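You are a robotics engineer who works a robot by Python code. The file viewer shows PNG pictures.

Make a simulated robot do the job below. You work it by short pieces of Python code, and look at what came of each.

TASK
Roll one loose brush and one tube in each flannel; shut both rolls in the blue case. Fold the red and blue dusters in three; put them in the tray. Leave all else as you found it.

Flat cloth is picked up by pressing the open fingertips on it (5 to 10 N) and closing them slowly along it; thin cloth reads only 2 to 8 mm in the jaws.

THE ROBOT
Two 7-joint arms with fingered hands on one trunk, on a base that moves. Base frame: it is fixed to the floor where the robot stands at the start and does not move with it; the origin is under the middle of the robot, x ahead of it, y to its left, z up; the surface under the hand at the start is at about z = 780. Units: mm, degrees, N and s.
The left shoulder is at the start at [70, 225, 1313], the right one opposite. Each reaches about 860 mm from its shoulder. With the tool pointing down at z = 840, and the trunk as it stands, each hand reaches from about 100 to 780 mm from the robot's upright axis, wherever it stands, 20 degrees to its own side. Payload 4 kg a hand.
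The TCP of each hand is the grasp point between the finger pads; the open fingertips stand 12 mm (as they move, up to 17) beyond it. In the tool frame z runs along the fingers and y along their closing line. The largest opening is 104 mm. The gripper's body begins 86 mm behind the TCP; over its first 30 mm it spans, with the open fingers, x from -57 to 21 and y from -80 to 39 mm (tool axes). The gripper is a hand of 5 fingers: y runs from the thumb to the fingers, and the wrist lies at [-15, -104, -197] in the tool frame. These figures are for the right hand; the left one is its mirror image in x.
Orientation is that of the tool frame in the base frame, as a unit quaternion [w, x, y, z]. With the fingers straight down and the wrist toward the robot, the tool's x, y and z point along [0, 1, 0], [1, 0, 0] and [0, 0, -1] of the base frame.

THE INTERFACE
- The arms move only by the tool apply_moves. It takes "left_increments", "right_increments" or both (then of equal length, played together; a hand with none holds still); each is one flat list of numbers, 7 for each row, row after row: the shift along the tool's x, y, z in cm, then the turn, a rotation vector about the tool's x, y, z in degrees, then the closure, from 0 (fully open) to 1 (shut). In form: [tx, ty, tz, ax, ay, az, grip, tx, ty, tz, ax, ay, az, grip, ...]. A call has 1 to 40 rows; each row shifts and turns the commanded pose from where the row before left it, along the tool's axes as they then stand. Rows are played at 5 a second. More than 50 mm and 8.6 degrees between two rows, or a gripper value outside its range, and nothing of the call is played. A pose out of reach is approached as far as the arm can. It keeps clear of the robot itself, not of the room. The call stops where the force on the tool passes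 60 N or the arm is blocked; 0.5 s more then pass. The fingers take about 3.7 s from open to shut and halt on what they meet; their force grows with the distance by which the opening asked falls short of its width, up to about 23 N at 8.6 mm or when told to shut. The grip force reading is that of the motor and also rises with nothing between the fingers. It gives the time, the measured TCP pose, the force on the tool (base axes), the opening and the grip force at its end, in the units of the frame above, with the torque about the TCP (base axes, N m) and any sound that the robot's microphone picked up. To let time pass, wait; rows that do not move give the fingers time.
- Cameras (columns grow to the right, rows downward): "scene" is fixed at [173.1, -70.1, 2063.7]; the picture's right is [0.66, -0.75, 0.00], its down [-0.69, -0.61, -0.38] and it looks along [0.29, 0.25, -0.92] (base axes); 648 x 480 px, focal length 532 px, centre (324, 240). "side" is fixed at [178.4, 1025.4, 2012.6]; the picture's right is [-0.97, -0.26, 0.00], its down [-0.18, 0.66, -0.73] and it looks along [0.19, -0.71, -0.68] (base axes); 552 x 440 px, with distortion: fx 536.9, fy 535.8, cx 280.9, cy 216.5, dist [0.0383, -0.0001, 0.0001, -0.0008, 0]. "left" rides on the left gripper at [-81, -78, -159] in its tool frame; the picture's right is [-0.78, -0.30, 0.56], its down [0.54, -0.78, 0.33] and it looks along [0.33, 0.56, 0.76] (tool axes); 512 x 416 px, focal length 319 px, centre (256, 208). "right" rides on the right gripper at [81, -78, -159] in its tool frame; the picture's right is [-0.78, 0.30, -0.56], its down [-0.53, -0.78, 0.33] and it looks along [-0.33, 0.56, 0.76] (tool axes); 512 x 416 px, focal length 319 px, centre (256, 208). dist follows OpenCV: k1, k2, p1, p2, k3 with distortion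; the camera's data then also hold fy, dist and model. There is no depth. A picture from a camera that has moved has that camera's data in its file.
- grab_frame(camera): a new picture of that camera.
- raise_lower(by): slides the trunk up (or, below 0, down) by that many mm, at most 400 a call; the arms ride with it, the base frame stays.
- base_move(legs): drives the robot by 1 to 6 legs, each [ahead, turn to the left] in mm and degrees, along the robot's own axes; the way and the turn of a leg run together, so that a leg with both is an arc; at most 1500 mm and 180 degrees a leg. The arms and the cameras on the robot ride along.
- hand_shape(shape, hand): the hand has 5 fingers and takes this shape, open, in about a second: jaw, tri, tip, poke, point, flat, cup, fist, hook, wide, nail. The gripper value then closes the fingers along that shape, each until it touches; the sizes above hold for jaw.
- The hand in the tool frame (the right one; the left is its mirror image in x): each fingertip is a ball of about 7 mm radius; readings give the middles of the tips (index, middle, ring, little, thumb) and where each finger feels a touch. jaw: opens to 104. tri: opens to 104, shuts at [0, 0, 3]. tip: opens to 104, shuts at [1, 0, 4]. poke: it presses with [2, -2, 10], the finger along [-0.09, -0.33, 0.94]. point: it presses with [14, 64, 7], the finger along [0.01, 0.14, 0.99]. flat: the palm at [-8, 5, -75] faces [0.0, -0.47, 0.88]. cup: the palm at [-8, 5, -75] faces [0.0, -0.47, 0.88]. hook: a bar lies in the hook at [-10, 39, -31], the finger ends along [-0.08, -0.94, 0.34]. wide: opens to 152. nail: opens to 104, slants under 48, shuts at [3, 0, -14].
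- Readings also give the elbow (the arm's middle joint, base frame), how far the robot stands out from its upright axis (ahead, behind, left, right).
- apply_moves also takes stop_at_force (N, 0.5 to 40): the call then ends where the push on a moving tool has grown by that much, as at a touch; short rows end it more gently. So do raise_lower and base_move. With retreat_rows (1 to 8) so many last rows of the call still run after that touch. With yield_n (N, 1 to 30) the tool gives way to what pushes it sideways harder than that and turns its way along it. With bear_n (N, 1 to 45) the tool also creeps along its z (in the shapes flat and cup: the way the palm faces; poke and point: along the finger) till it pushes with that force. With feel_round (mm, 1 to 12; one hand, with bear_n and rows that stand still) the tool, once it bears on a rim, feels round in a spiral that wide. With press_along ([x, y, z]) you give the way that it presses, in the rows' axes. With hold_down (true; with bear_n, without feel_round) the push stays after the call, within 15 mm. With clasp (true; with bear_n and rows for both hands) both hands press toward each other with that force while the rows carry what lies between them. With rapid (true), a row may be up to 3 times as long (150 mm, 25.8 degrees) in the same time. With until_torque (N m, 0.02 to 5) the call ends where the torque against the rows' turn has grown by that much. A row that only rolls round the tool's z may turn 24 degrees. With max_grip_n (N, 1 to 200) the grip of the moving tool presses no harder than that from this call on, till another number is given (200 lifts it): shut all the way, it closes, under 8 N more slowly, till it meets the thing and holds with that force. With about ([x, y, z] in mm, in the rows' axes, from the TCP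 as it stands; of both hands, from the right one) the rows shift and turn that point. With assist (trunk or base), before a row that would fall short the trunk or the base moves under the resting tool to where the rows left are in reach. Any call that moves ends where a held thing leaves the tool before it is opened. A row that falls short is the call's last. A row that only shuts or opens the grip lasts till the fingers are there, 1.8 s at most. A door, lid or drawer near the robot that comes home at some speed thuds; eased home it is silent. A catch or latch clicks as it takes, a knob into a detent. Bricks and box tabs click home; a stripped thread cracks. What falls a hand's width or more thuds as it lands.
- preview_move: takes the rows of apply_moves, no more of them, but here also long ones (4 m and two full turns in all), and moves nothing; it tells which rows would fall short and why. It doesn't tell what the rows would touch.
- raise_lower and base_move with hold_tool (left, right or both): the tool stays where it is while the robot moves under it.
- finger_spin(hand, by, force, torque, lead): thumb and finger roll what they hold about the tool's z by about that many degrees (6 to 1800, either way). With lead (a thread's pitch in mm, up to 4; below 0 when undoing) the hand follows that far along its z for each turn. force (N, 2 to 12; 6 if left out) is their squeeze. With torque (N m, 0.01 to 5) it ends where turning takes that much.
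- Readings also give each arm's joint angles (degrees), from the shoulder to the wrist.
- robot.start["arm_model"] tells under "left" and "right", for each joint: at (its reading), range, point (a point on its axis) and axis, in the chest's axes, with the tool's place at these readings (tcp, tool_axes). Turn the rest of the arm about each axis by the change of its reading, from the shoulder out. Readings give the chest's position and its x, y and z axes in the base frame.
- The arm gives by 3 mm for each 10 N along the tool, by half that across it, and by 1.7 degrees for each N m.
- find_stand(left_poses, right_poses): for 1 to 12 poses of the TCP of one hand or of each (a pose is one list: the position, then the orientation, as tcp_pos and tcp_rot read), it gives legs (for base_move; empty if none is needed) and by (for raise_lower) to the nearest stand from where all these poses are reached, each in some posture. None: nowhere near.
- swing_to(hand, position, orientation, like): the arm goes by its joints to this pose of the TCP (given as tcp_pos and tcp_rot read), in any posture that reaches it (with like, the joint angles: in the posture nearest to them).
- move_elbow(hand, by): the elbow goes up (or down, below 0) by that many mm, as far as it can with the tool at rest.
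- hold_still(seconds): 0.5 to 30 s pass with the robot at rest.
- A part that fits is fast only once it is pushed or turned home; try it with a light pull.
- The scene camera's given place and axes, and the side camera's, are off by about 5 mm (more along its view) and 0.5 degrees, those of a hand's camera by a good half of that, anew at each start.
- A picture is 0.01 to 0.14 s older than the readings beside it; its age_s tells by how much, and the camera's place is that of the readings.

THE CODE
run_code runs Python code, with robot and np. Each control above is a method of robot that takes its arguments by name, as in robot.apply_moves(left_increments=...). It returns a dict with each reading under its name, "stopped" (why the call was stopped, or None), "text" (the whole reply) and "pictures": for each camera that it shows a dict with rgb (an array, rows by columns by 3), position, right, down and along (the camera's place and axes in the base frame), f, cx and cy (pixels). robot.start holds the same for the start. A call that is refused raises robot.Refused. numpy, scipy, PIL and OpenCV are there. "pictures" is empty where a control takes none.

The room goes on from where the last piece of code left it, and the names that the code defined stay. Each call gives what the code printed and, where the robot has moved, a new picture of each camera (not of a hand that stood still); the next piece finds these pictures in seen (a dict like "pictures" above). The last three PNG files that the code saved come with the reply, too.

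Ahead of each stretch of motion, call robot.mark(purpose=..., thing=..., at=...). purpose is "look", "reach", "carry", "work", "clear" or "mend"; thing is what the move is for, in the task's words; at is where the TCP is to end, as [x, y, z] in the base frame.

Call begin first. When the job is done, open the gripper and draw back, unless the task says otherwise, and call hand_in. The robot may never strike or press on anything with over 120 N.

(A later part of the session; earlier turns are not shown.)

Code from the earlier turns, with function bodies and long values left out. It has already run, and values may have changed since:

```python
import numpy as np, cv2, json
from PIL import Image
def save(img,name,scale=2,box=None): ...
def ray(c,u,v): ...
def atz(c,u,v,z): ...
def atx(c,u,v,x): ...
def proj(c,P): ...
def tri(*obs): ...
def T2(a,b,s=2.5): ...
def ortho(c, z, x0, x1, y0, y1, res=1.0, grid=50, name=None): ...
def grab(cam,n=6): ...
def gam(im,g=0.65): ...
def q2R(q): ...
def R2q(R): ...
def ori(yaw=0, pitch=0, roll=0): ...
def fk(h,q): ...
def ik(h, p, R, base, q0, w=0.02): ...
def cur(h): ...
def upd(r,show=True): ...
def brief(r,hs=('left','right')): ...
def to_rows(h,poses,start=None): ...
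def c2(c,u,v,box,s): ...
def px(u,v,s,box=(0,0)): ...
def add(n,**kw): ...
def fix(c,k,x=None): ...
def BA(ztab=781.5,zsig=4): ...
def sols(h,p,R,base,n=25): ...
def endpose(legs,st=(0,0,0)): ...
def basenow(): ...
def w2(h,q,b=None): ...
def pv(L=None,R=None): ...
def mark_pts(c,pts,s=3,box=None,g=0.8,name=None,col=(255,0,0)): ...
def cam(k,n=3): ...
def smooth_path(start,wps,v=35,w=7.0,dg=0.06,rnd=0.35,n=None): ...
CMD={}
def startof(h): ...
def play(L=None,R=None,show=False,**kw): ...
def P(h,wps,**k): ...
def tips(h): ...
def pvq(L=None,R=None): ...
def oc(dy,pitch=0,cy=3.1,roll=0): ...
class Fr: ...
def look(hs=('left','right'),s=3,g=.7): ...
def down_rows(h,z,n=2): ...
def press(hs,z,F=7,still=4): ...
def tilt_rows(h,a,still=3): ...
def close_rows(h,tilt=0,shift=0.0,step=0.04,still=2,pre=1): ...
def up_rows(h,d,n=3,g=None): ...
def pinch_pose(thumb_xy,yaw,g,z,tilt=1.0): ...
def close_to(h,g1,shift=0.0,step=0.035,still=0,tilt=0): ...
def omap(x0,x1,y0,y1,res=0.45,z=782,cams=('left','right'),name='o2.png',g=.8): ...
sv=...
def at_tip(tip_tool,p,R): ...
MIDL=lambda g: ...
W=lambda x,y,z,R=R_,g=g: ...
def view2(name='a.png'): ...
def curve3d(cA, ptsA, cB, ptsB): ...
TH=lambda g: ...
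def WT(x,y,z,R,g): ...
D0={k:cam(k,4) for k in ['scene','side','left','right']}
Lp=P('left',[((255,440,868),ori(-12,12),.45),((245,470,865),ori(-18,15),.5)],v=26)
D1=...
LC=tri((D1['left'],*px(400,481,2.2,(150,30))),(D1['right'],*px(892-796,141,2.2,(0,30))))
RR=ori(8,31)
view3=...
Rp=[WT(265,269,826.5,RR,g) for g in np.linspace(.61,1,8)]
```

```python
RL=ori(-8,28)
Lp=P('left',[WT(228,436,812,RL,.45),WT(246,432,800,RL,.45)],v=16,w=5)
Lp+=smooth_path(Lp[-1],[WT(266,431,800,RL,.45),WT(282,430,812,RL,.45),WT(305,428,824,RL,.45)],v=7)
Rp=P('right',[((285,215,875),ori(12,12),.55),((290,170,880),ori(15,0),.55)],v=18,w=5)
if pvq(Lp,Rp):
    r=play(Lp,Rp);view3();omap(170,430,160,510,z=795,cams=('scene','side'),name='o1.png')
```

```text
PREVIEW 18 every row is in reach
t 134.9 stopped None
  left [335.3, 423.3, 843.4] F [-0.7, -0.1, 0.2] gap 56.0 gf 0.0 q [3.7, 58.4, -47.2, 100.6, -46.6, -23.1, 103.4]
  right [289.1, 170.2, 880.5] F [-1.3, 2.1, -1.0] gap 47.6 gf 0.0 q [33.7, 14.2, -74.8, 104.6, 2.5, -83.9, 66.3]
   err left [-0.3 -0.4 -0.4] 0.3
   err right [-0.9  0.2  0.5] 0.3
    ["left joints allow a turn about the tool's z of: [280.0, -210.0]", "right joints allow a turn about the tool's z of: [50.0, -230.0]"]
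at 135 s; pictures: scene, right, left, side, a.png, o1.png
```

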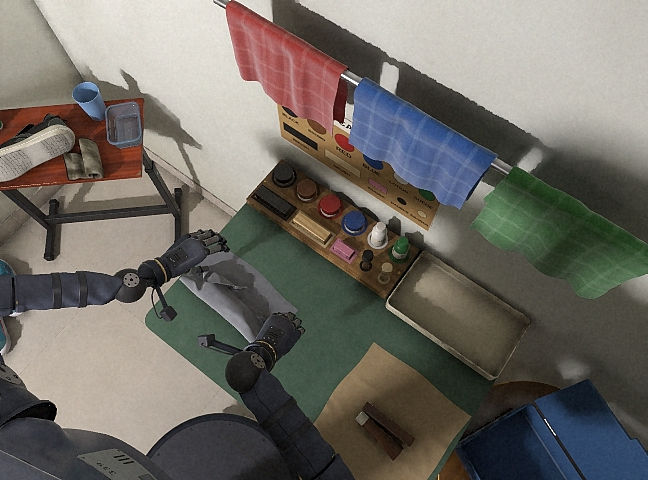

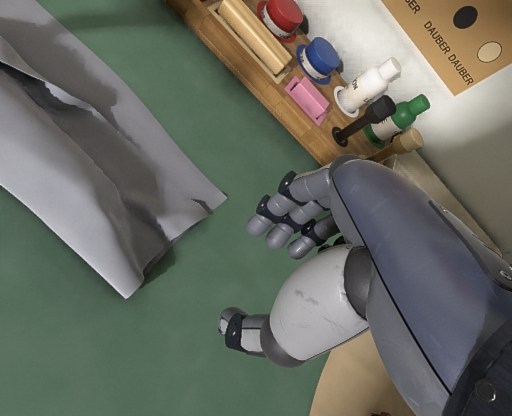

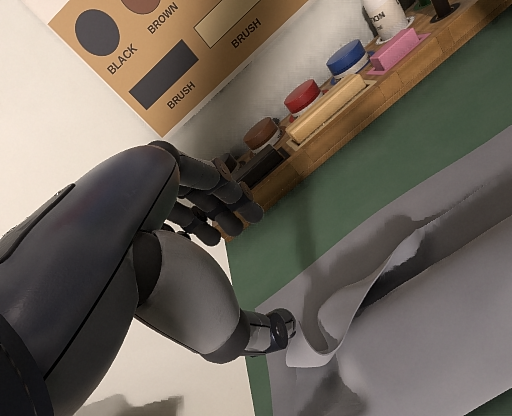

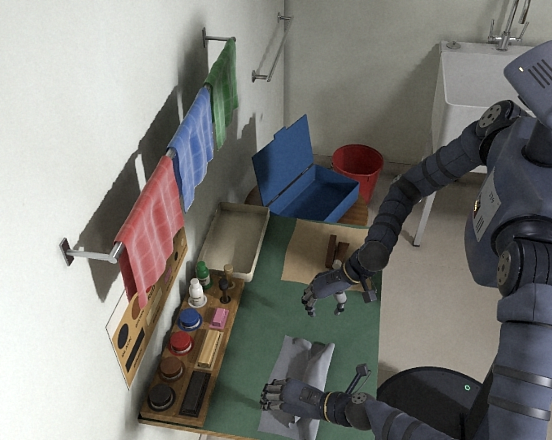

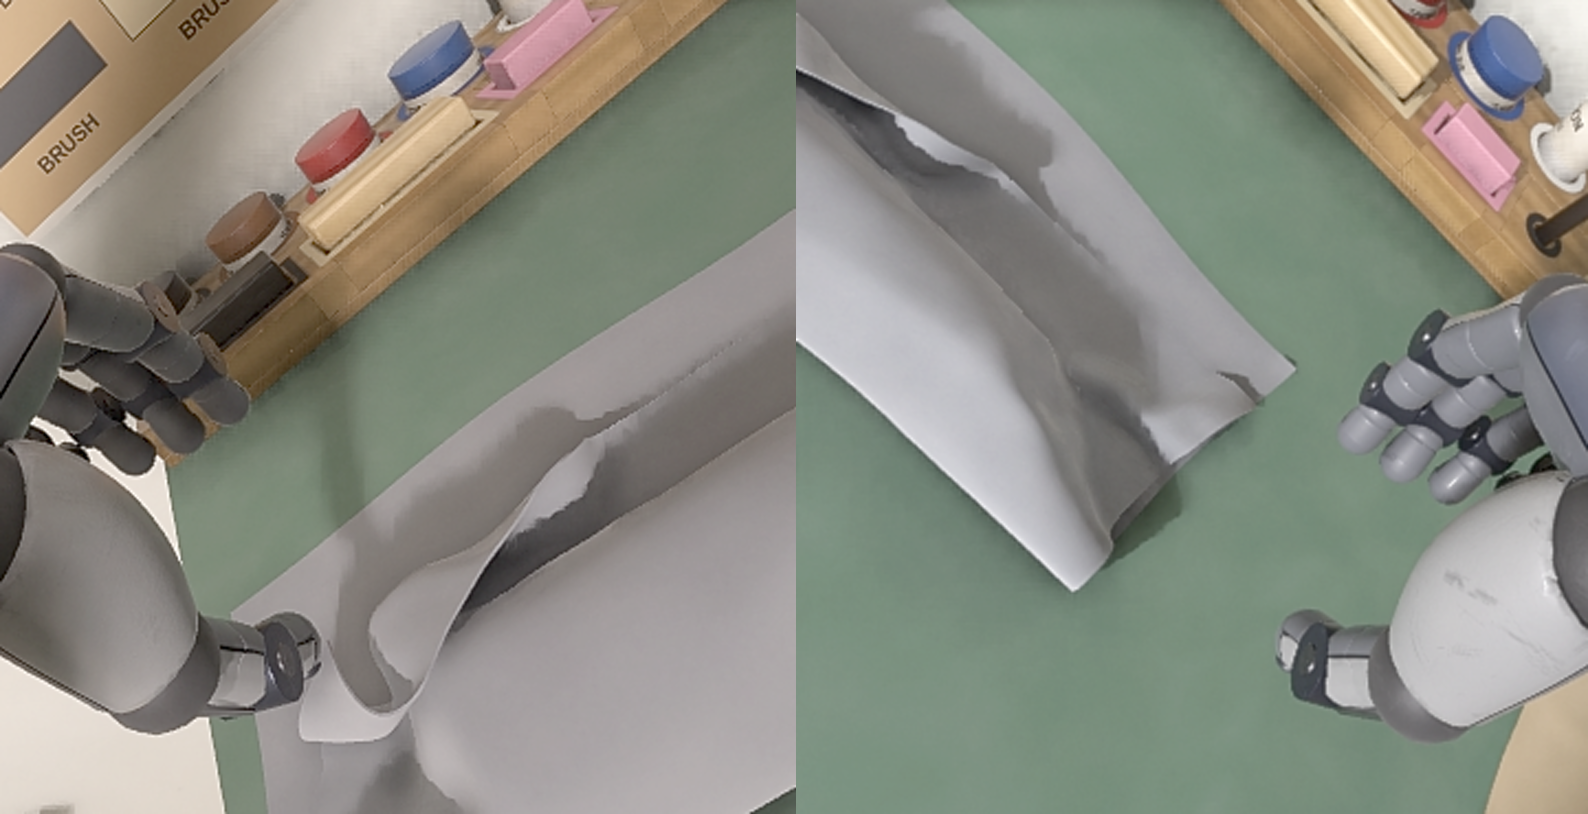

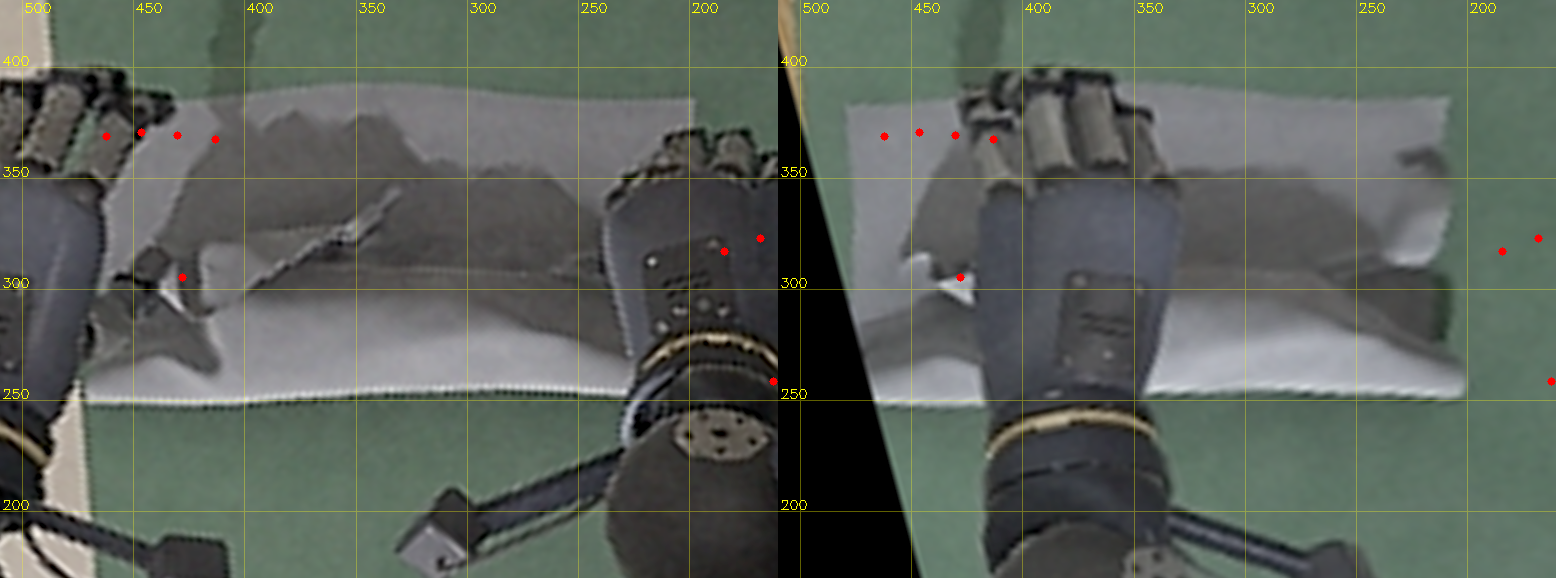

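```python
Lp=P('left',[WT(318,424,816,RL,.45),WT(338,428,803,RL,.45),WT(356,436,798,RL,.45)],v=8)
Lp+=smooth_path(Lp[-1],[WT(356,432,835,ori(-5,20),.4),((290,345,865),ori(0,5),.2)],v=18,w=5)
if pvq(Lp):
    r=play(Lp);view3();omap(170,430,160,510,z=795,cams=('scene','left'),name='o1.png');sv((240,320,380,440),7,'b.png')
```

```text
PREVIEW 21 every row is in reach
t 139.6 stopped None
  left [289.3, 344.1, 863.9] F [-1.8, 2.9, -0.2] gap 82.1 gf 0.0 q [32.4, 58.5, -76.2, 118.2, 2.8, -56.8, 78.2]
   err left [-0.7 -0.9 -1.1] 0.4
    ["left joints allow a turn about the tool's z of: [50.0, -80.0]"]
at 140 s; pictures: scene, left, side, a.png, o1.png, b.png
```

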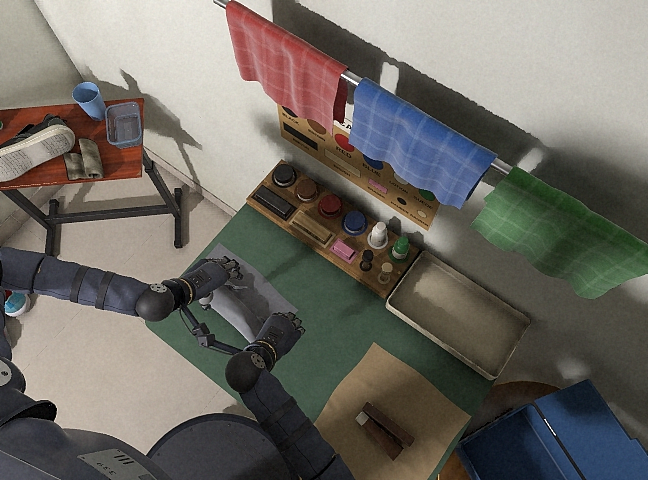

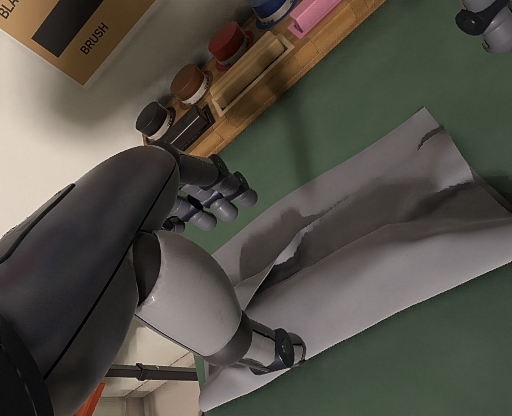

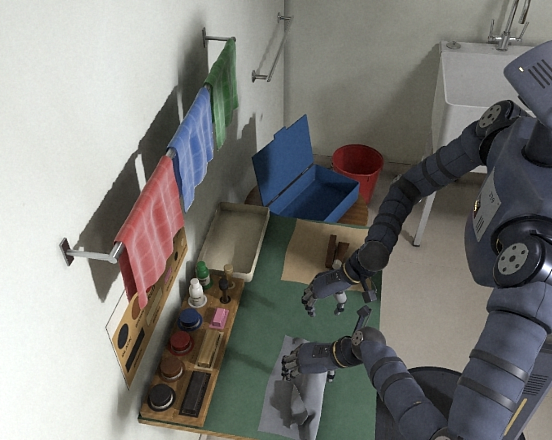

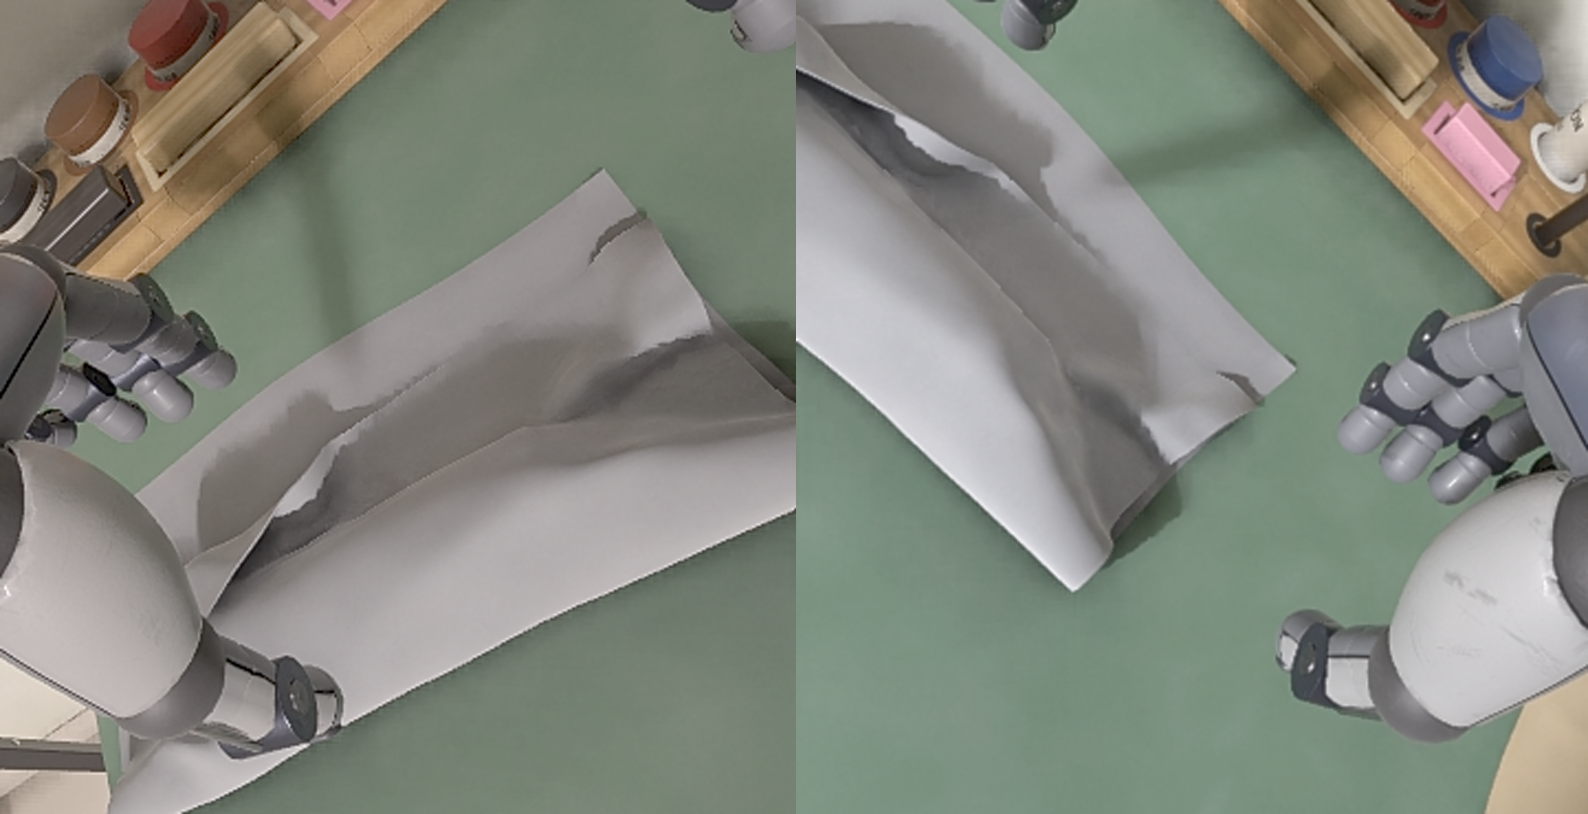

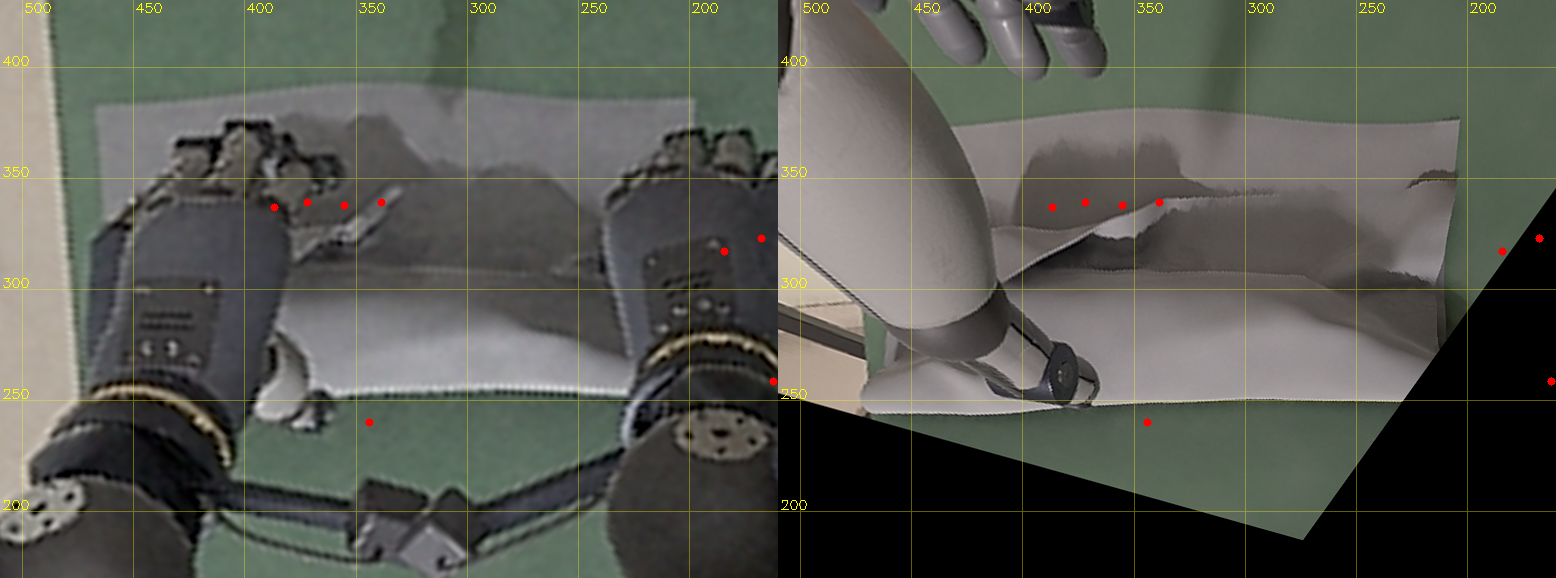

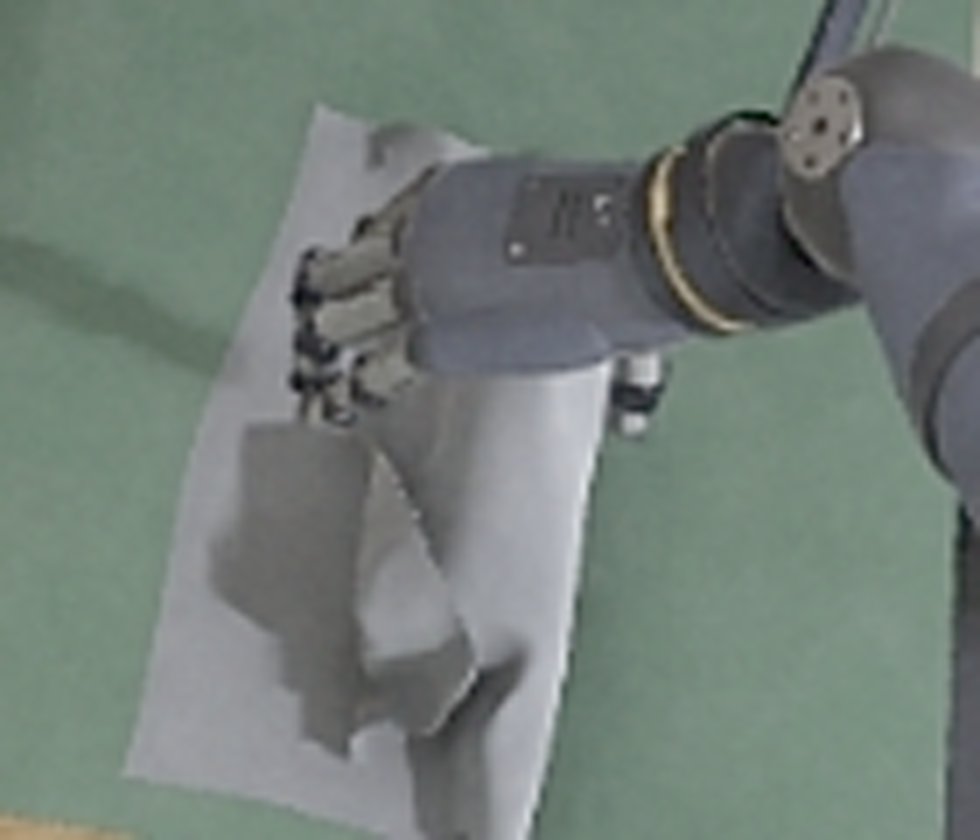

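```python
RL=ori(-5,18)
Lp=P('left',[WT(300,352,838,RL,.45),WT(317,356,812,RL,.45)],v=16,w=5)
Lp+=smooth_path(Lp[-1],[WT(322,385,806,RL,.45),WT(332,412,802,RL,.45),WT(348,440,798,RL,.45)],v=9)
Rp=P('right',[((295,125,880),ori(15,0),.55)],v=14,w=5)
if pvq(Lp,Rp):
    r=play(Lp,Rp);view3();omap(170,430,160,510,z=795,cams=('scene','side'),name='o1.png')
```

```text
PREVIEW 20 every row is in reach
t 143.9 stopped None
  left [380.5, 436.6, 811.4] F [-1.0, 1.0, -0.9] gap 57.7 gf 0.1 q [28.4, 56.4, -70.2, 89.7, -19.1, -24.1, 90.5]
  right [294.6, 125.1, 880.2] F [-0.8, 1.9, -0.9] gap 47.6 gf 0.1 q [33.3, 22.0, -73.7, 109.7, 4.5, -81.4, 65.7]
   err left [-1.3 -0.4 -0.8] 0.3
   err right [-0.4  0.1  0.2] 0.3
    ["left joints allow a turn about the tool's z of: [300.0, -230.0]", "right joints allow a turn about the tool's z of: [60.0, -240.0]"]
at 144 s; pictures: scene, right, left, side, a.png, o1.png
```

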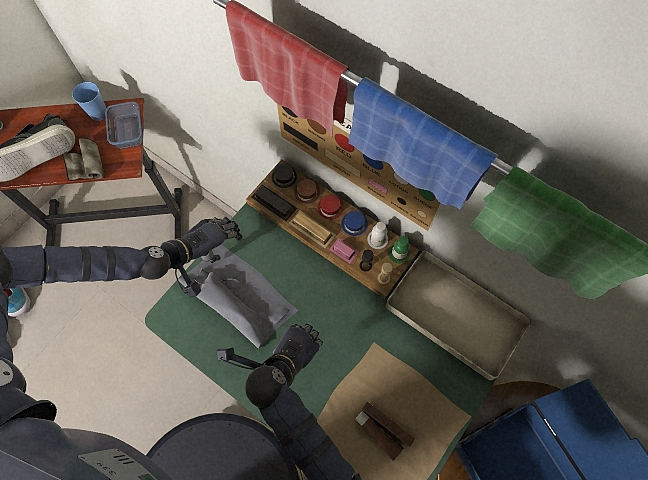

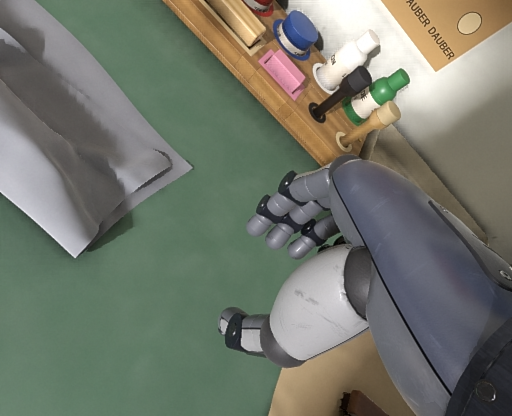

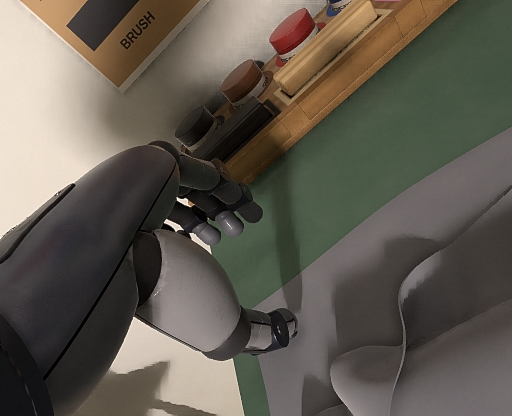

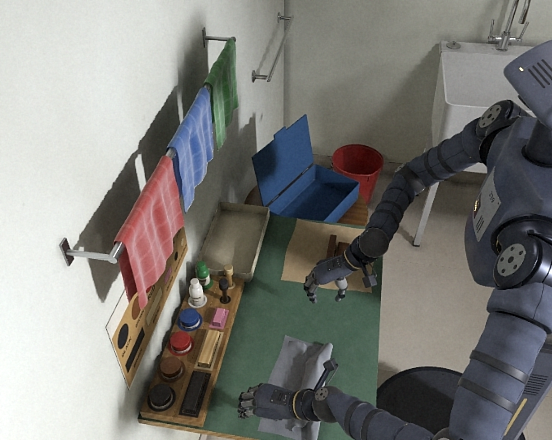

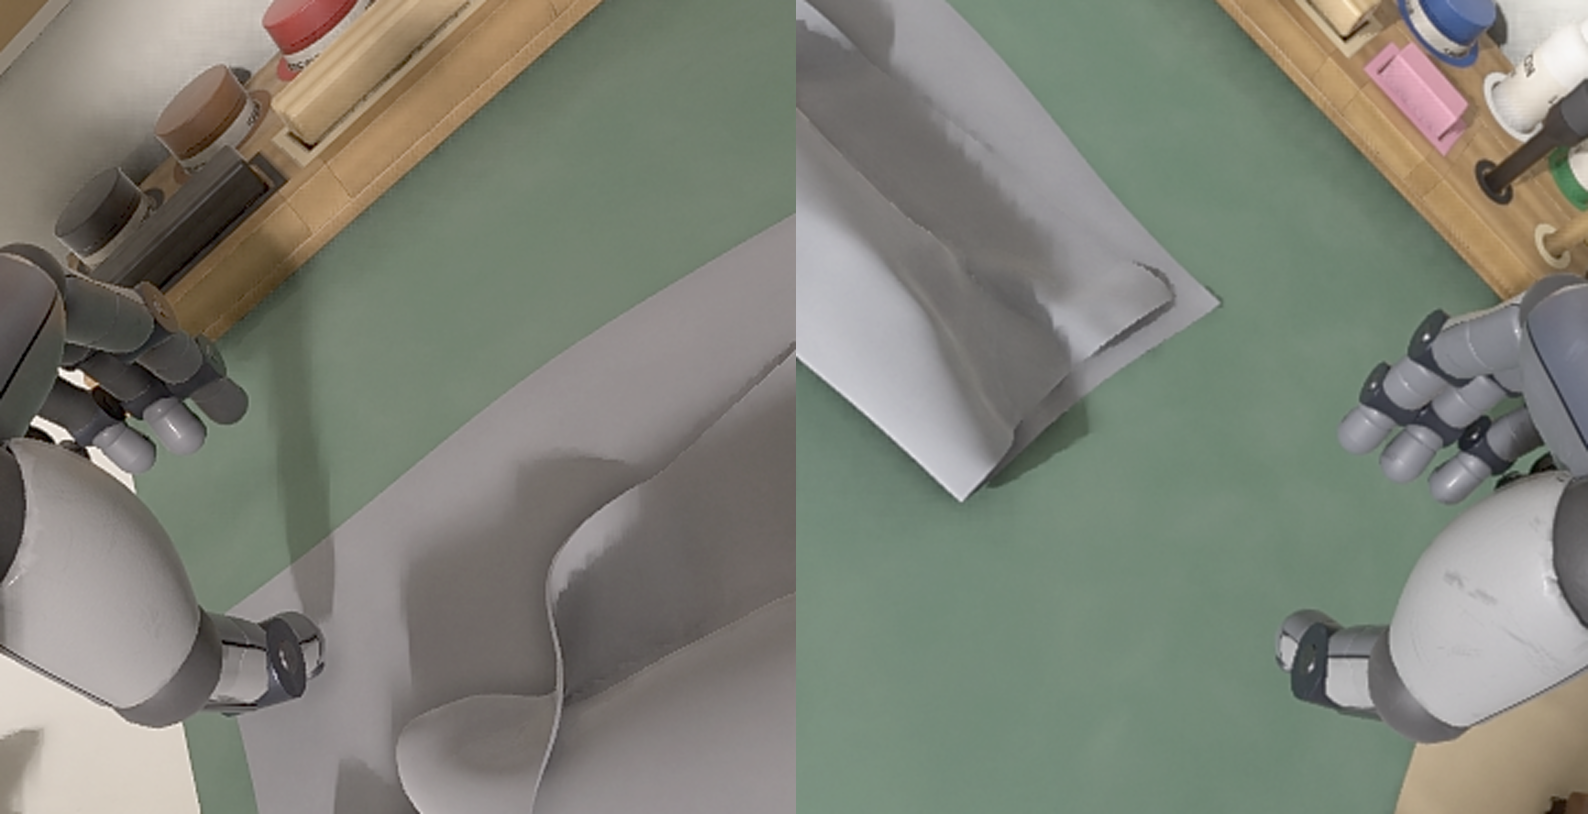

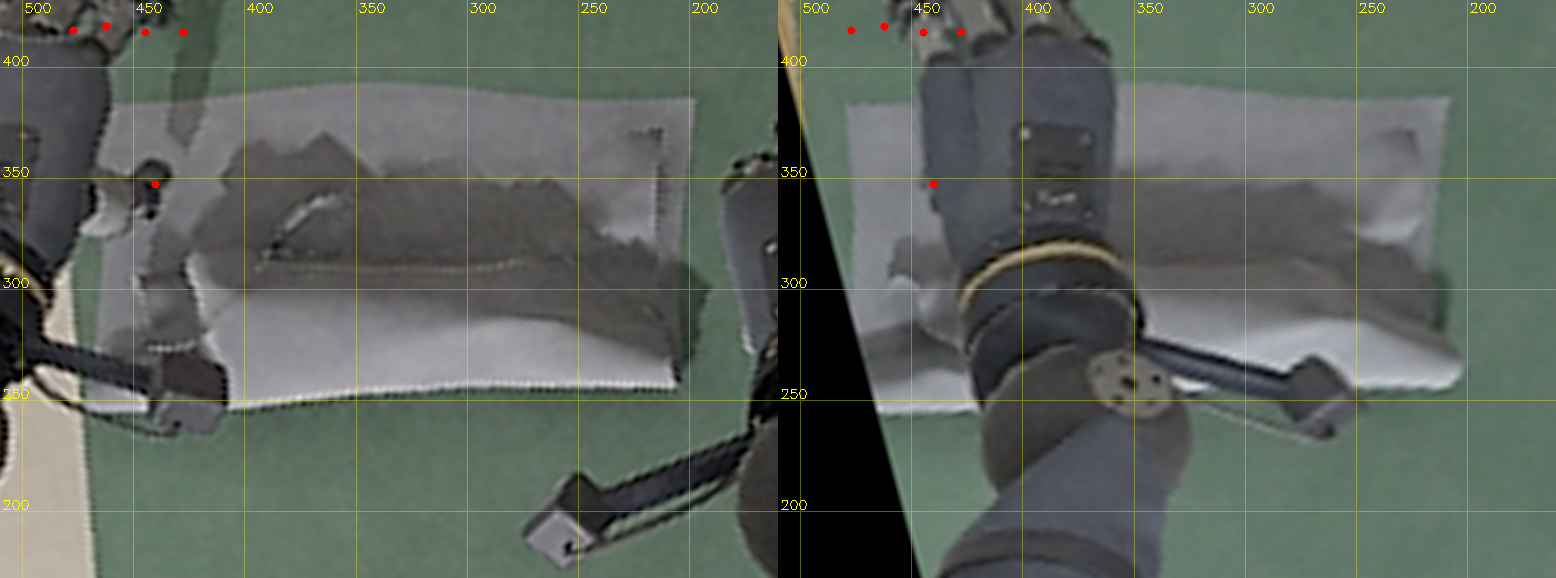

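```python
R_=ori(0,4);g=.12
W=lambda x,y,z,R=R_,g=g:(at_tip(MIDL(g),(x,y,z),R),R,g)
Lp=P('left',[((372,425,850),ori(-4,14),.35),W(301,342,845),W(301,341,821)],v=22,w=5,dg=.07)
if pvq(Lp):
    robot.mark(purpose='work',thing='grey flannel roll',at=list(W(245,341,815)[0]))
    r=play(Lp)
    r=play([W(301,341,819)]*5,bear_n=4);print(tips('left'))
    p,Rm=cur('left')
    r=play([(p+[-4*i,0,0],Rm,g) for i in range(1,9)],bear_n=4);print(tips('left'))
    view3();omap(170,430,160,510,z=795,cams=('scene','left'),name='o1.png')
```

```text
PREVIEW 12 every row is in reach
t 146.7 stopped None
  left [247.0, 330.3, 820.4] F [-0.4, 2.2, 0.3] gap 93.4 gf 0.0 q [28.6, 56.5, -82.3, 116.7, -6.8, -57.3, 86.3]
   err left [-1.1  0.3 -0.9] 0.1
    ["left joints allow a turn about the tool's z of: [70.0, -110.0]"]
t 148.0 stopped None
  left [247.7, 330.3, 812.7] F [-0.3, 1.4, 1.5] gap 93.4 gf 0.1 q [28.0, 55.8, -82.3, 115.2, -7.6, -56.5, 86.6]
   err left [-0.4  0.3 -6.6] 0.1
    ['left_mean force: [-0.08, 1.17, 0.86]', 'right_mean force: [-0.86, 1.69, -1.21]', "left joints allow a turn about the tool's z of: [70.0, -90.0]"]
[[300.1 323.6 811.8]
 [301.  341.5 812. ]
 [300.6 358.5 816.6]
 [298.3 372.7 831.7]
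 [194.5 330.8 806.1]]
t 150.1 stopped None
  left [217.9, 329.7, 810.8] F [1.1, 1.8, 5.4] gap 93.1 gf 0.0 q [23.6, 57.5, -82.5, 118.3, -13.7, -58.0, 89.7]
   err left [ 2.2 -0.6 -1.9] 0.8
    ["left joints allow a turn about the tool's z of: [80.0, -120.0]"]
[[270.4 323.8 811.1]
 [273.7 341.3 811.3]
 [270.8 357.9 815.5]
 [268.3 372.1 830.7]
 [164.8 330.2 803.5]]
at 150 s; pictures: scene, left, side, a.png, o1.png
```

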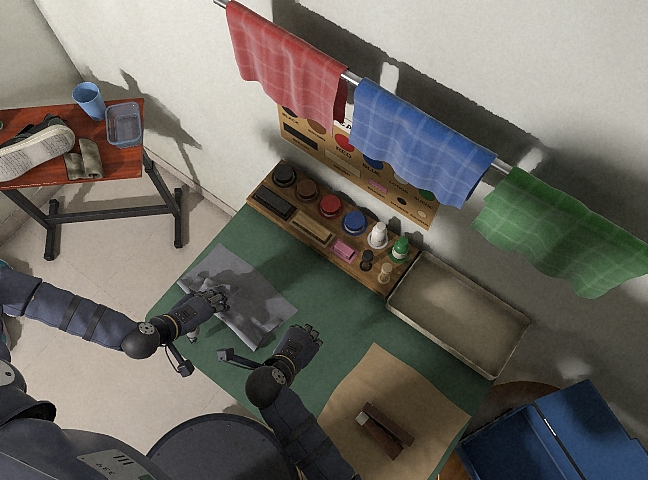

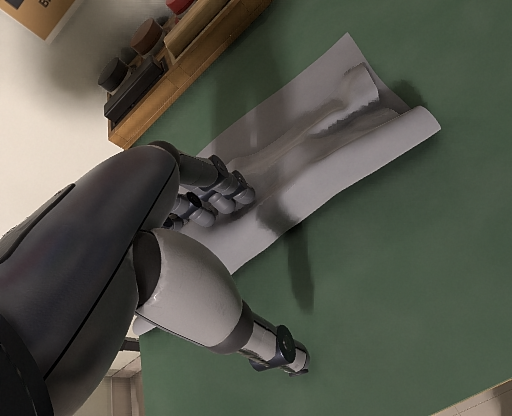

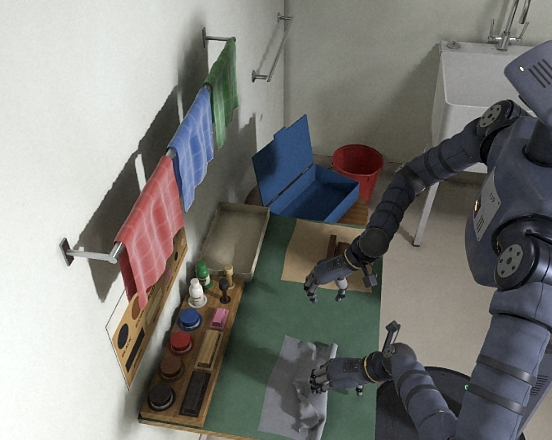

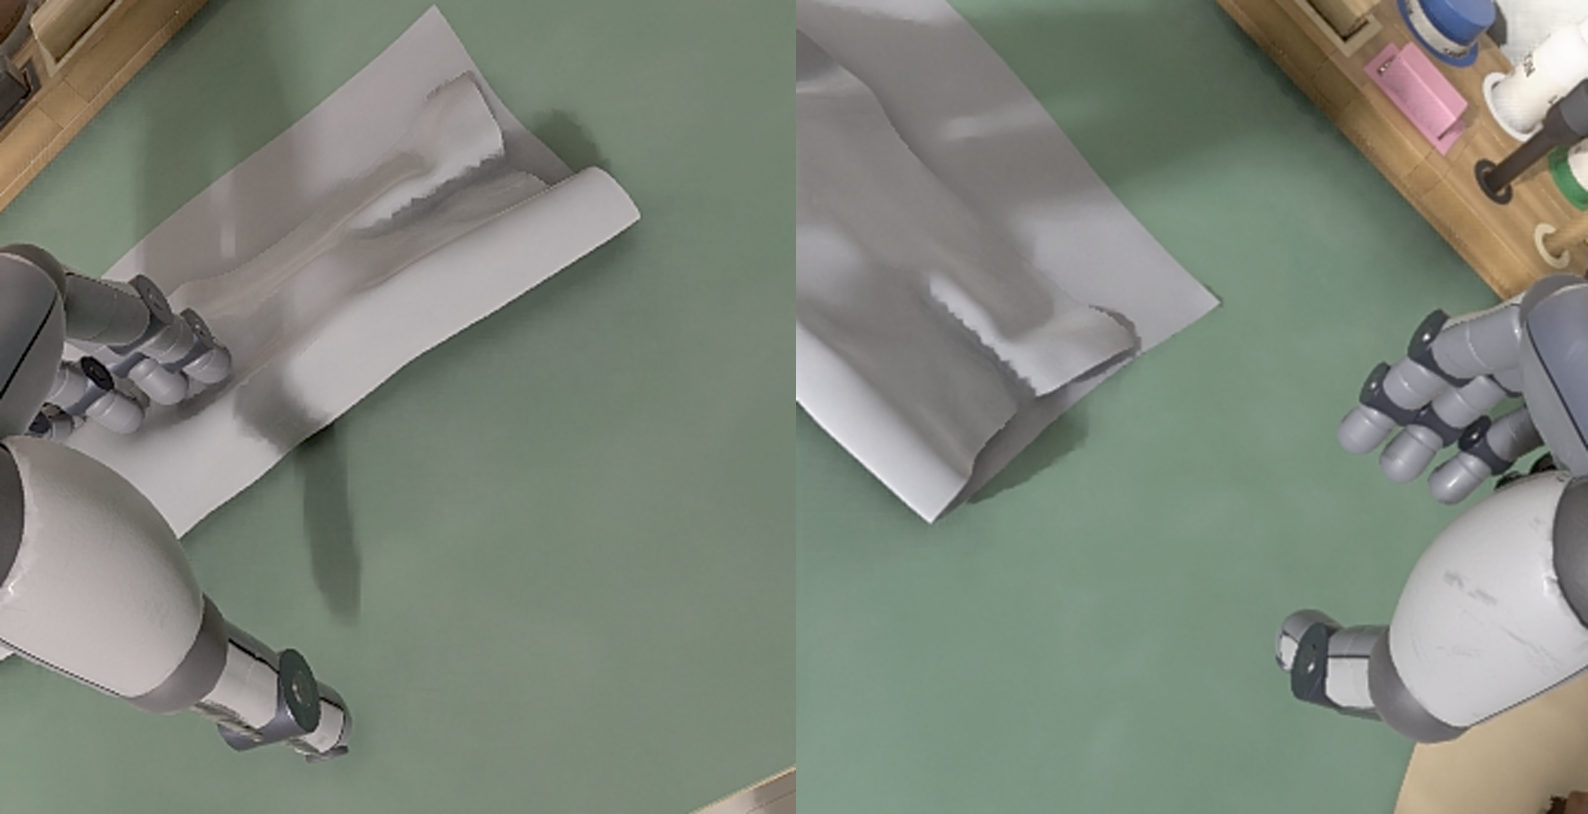

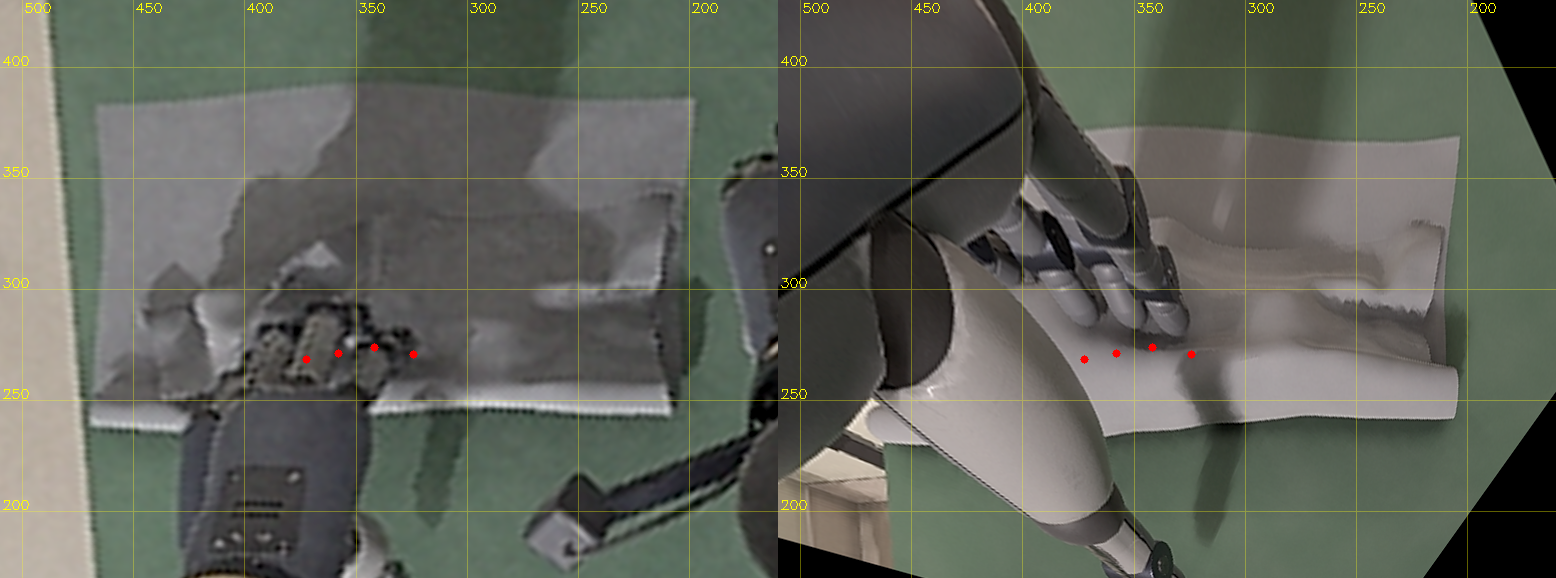

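```python
p,Rm=cur('left');CMD.pop('left',None)
Lp=P('left',[(p+[3,0,22],Rm,.12),((272,330,848),ori(2,5),.1)],v=14)
r=play(Lp)
view3();omap(170,430,160,510,z=795,cams=('scene','left'),name='o1.png');sv((240,320,380,440),7,'b.png')
```

```text
t 151.9 stopped None
  left [270.7, 330.6, 844.8] F [-0.6, 1.8, -0.2] gap 94.2 gf 0.0 q [30.6, 56.1, -78.6, 117.9, -0.8, -59.7, 82.4]
   err left [-1.3  0.6 -3.2] 1.1
    ["left joints allow a turn about the tool's z of: [70.0, -80.0]"]
at 152 s; pictures: scene, left, side, a.png, o1.png, b.png
```

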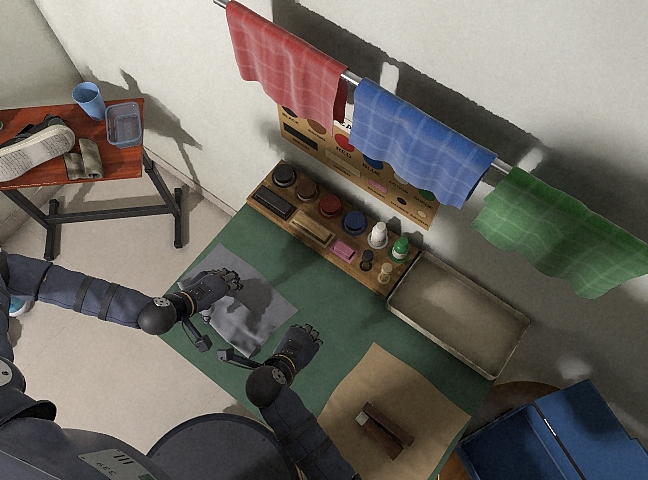

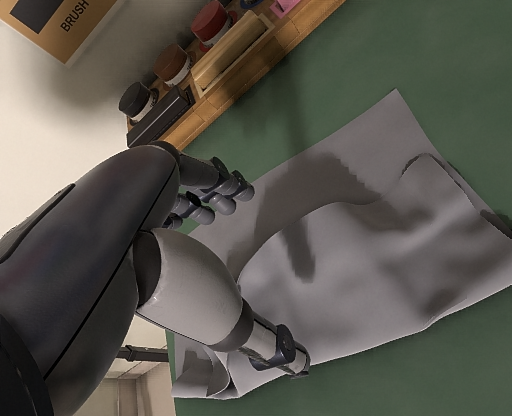

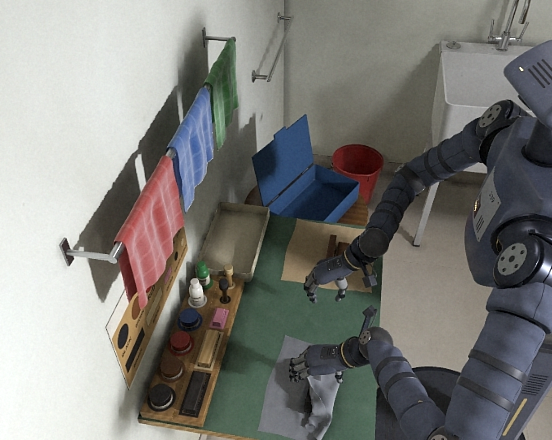

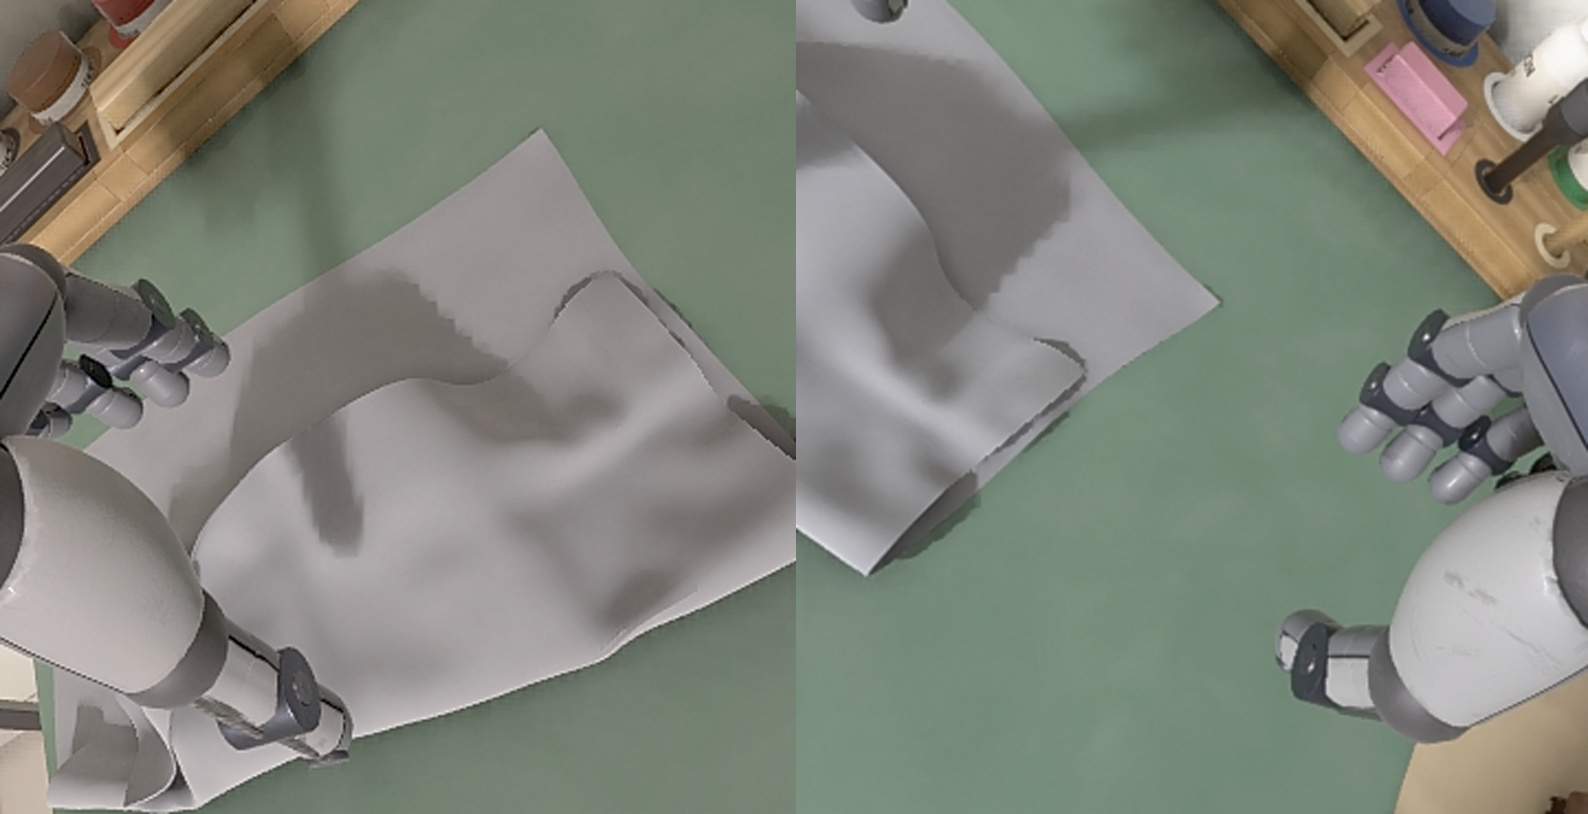

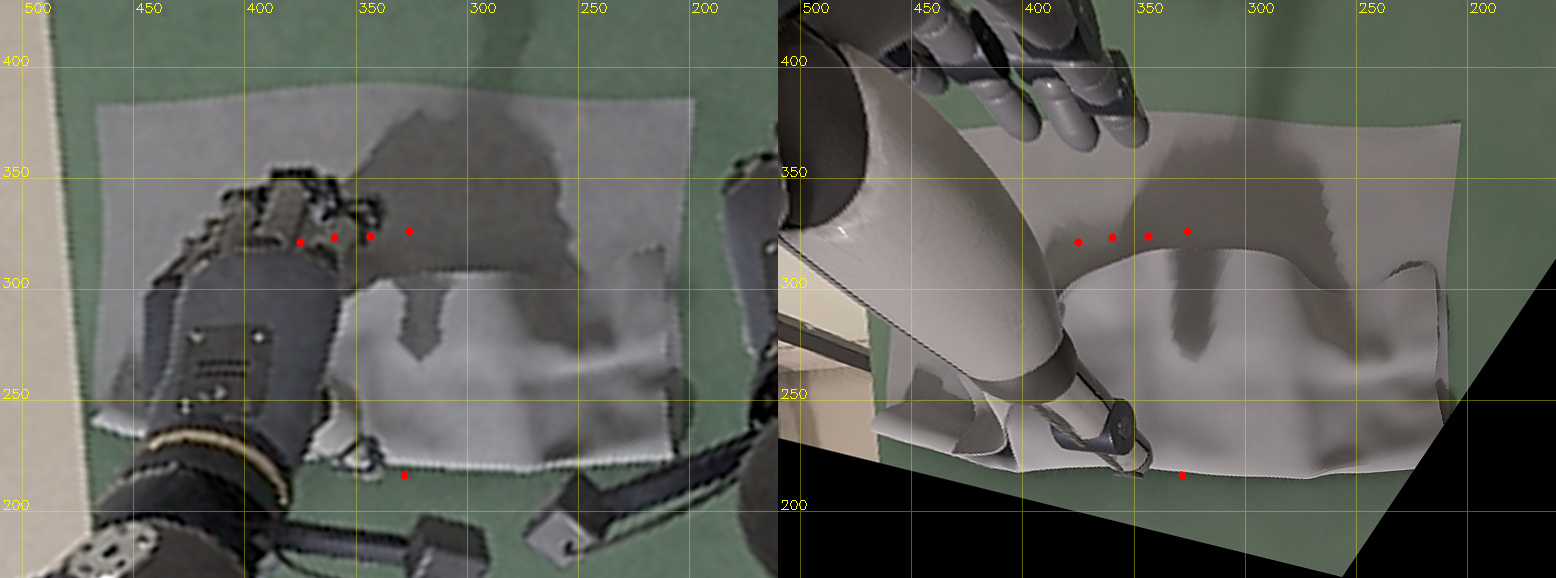

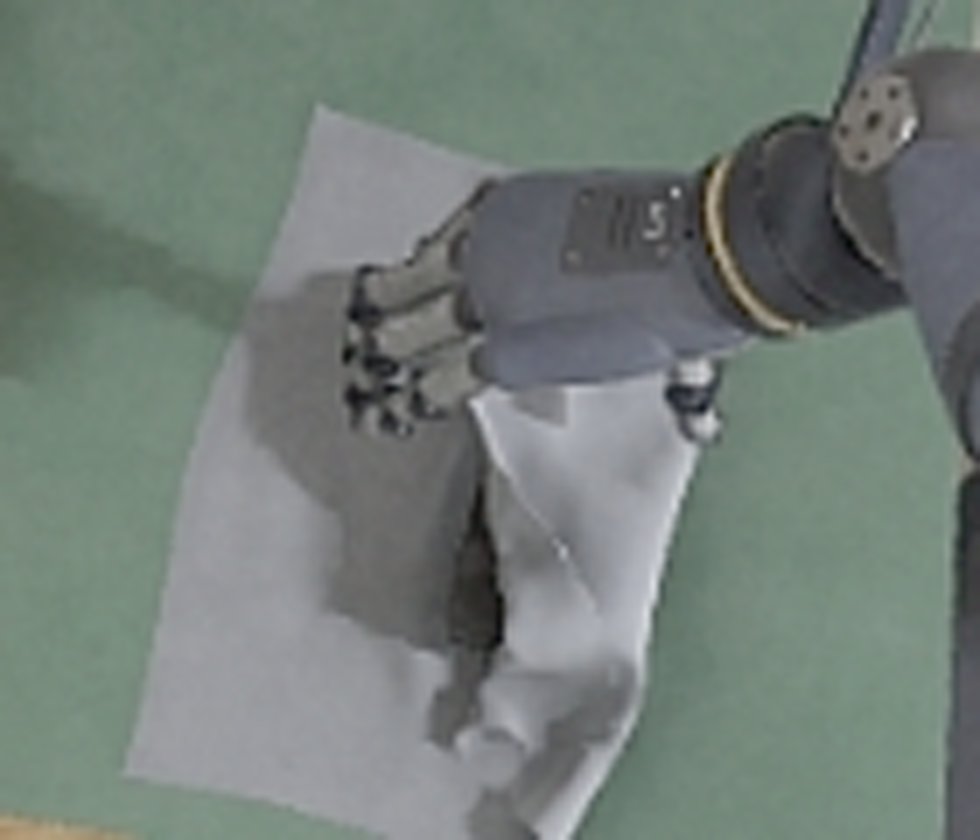

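```python
E0={k:cam(k,3) for k in ['scene','side','left','right']}
robot.mark(purpose='mend',thing='left corner of the grey flannel',at=[230,435,820])
RL=ori(-5,22)
Lp=P('left',[((245,400,860),ori(-2,14),.3),WT(190,445,826,RL,.45)],v=20,w=5)
if pvq(Lp):
    r=play(Lp)
    E1={k:cam(k,3) for k in ['scene','side','left','right']}
    mark_pts(E1['left'],[],4,(200,100,512,400),.6,'a.png');omap(170,430,160,510,z=795,cams=('scene','left'),name='o1.png');mark_pts(E0['left'],[],6,(150,300,330,416),.6,'b.png')
```

```text
PREVIEW 8 every row is in reach
t 154.0 stopped None
  left [221.1, 442.8, 838.8] F [-0.1, 0.1, -0.1] gap 55.4 gf 0.1 q [11.4, 75.1, -75.3, 113.4, -53.5, -39.9, 122.4]
   err left [-1.6  0.7 -3.7] 1.1
    ["left joints allow a turn about the tool's z of: [30.0, -160.0]"]
at 154 s; pictures: scene, left, side, a.png, o1.png, b.png
```

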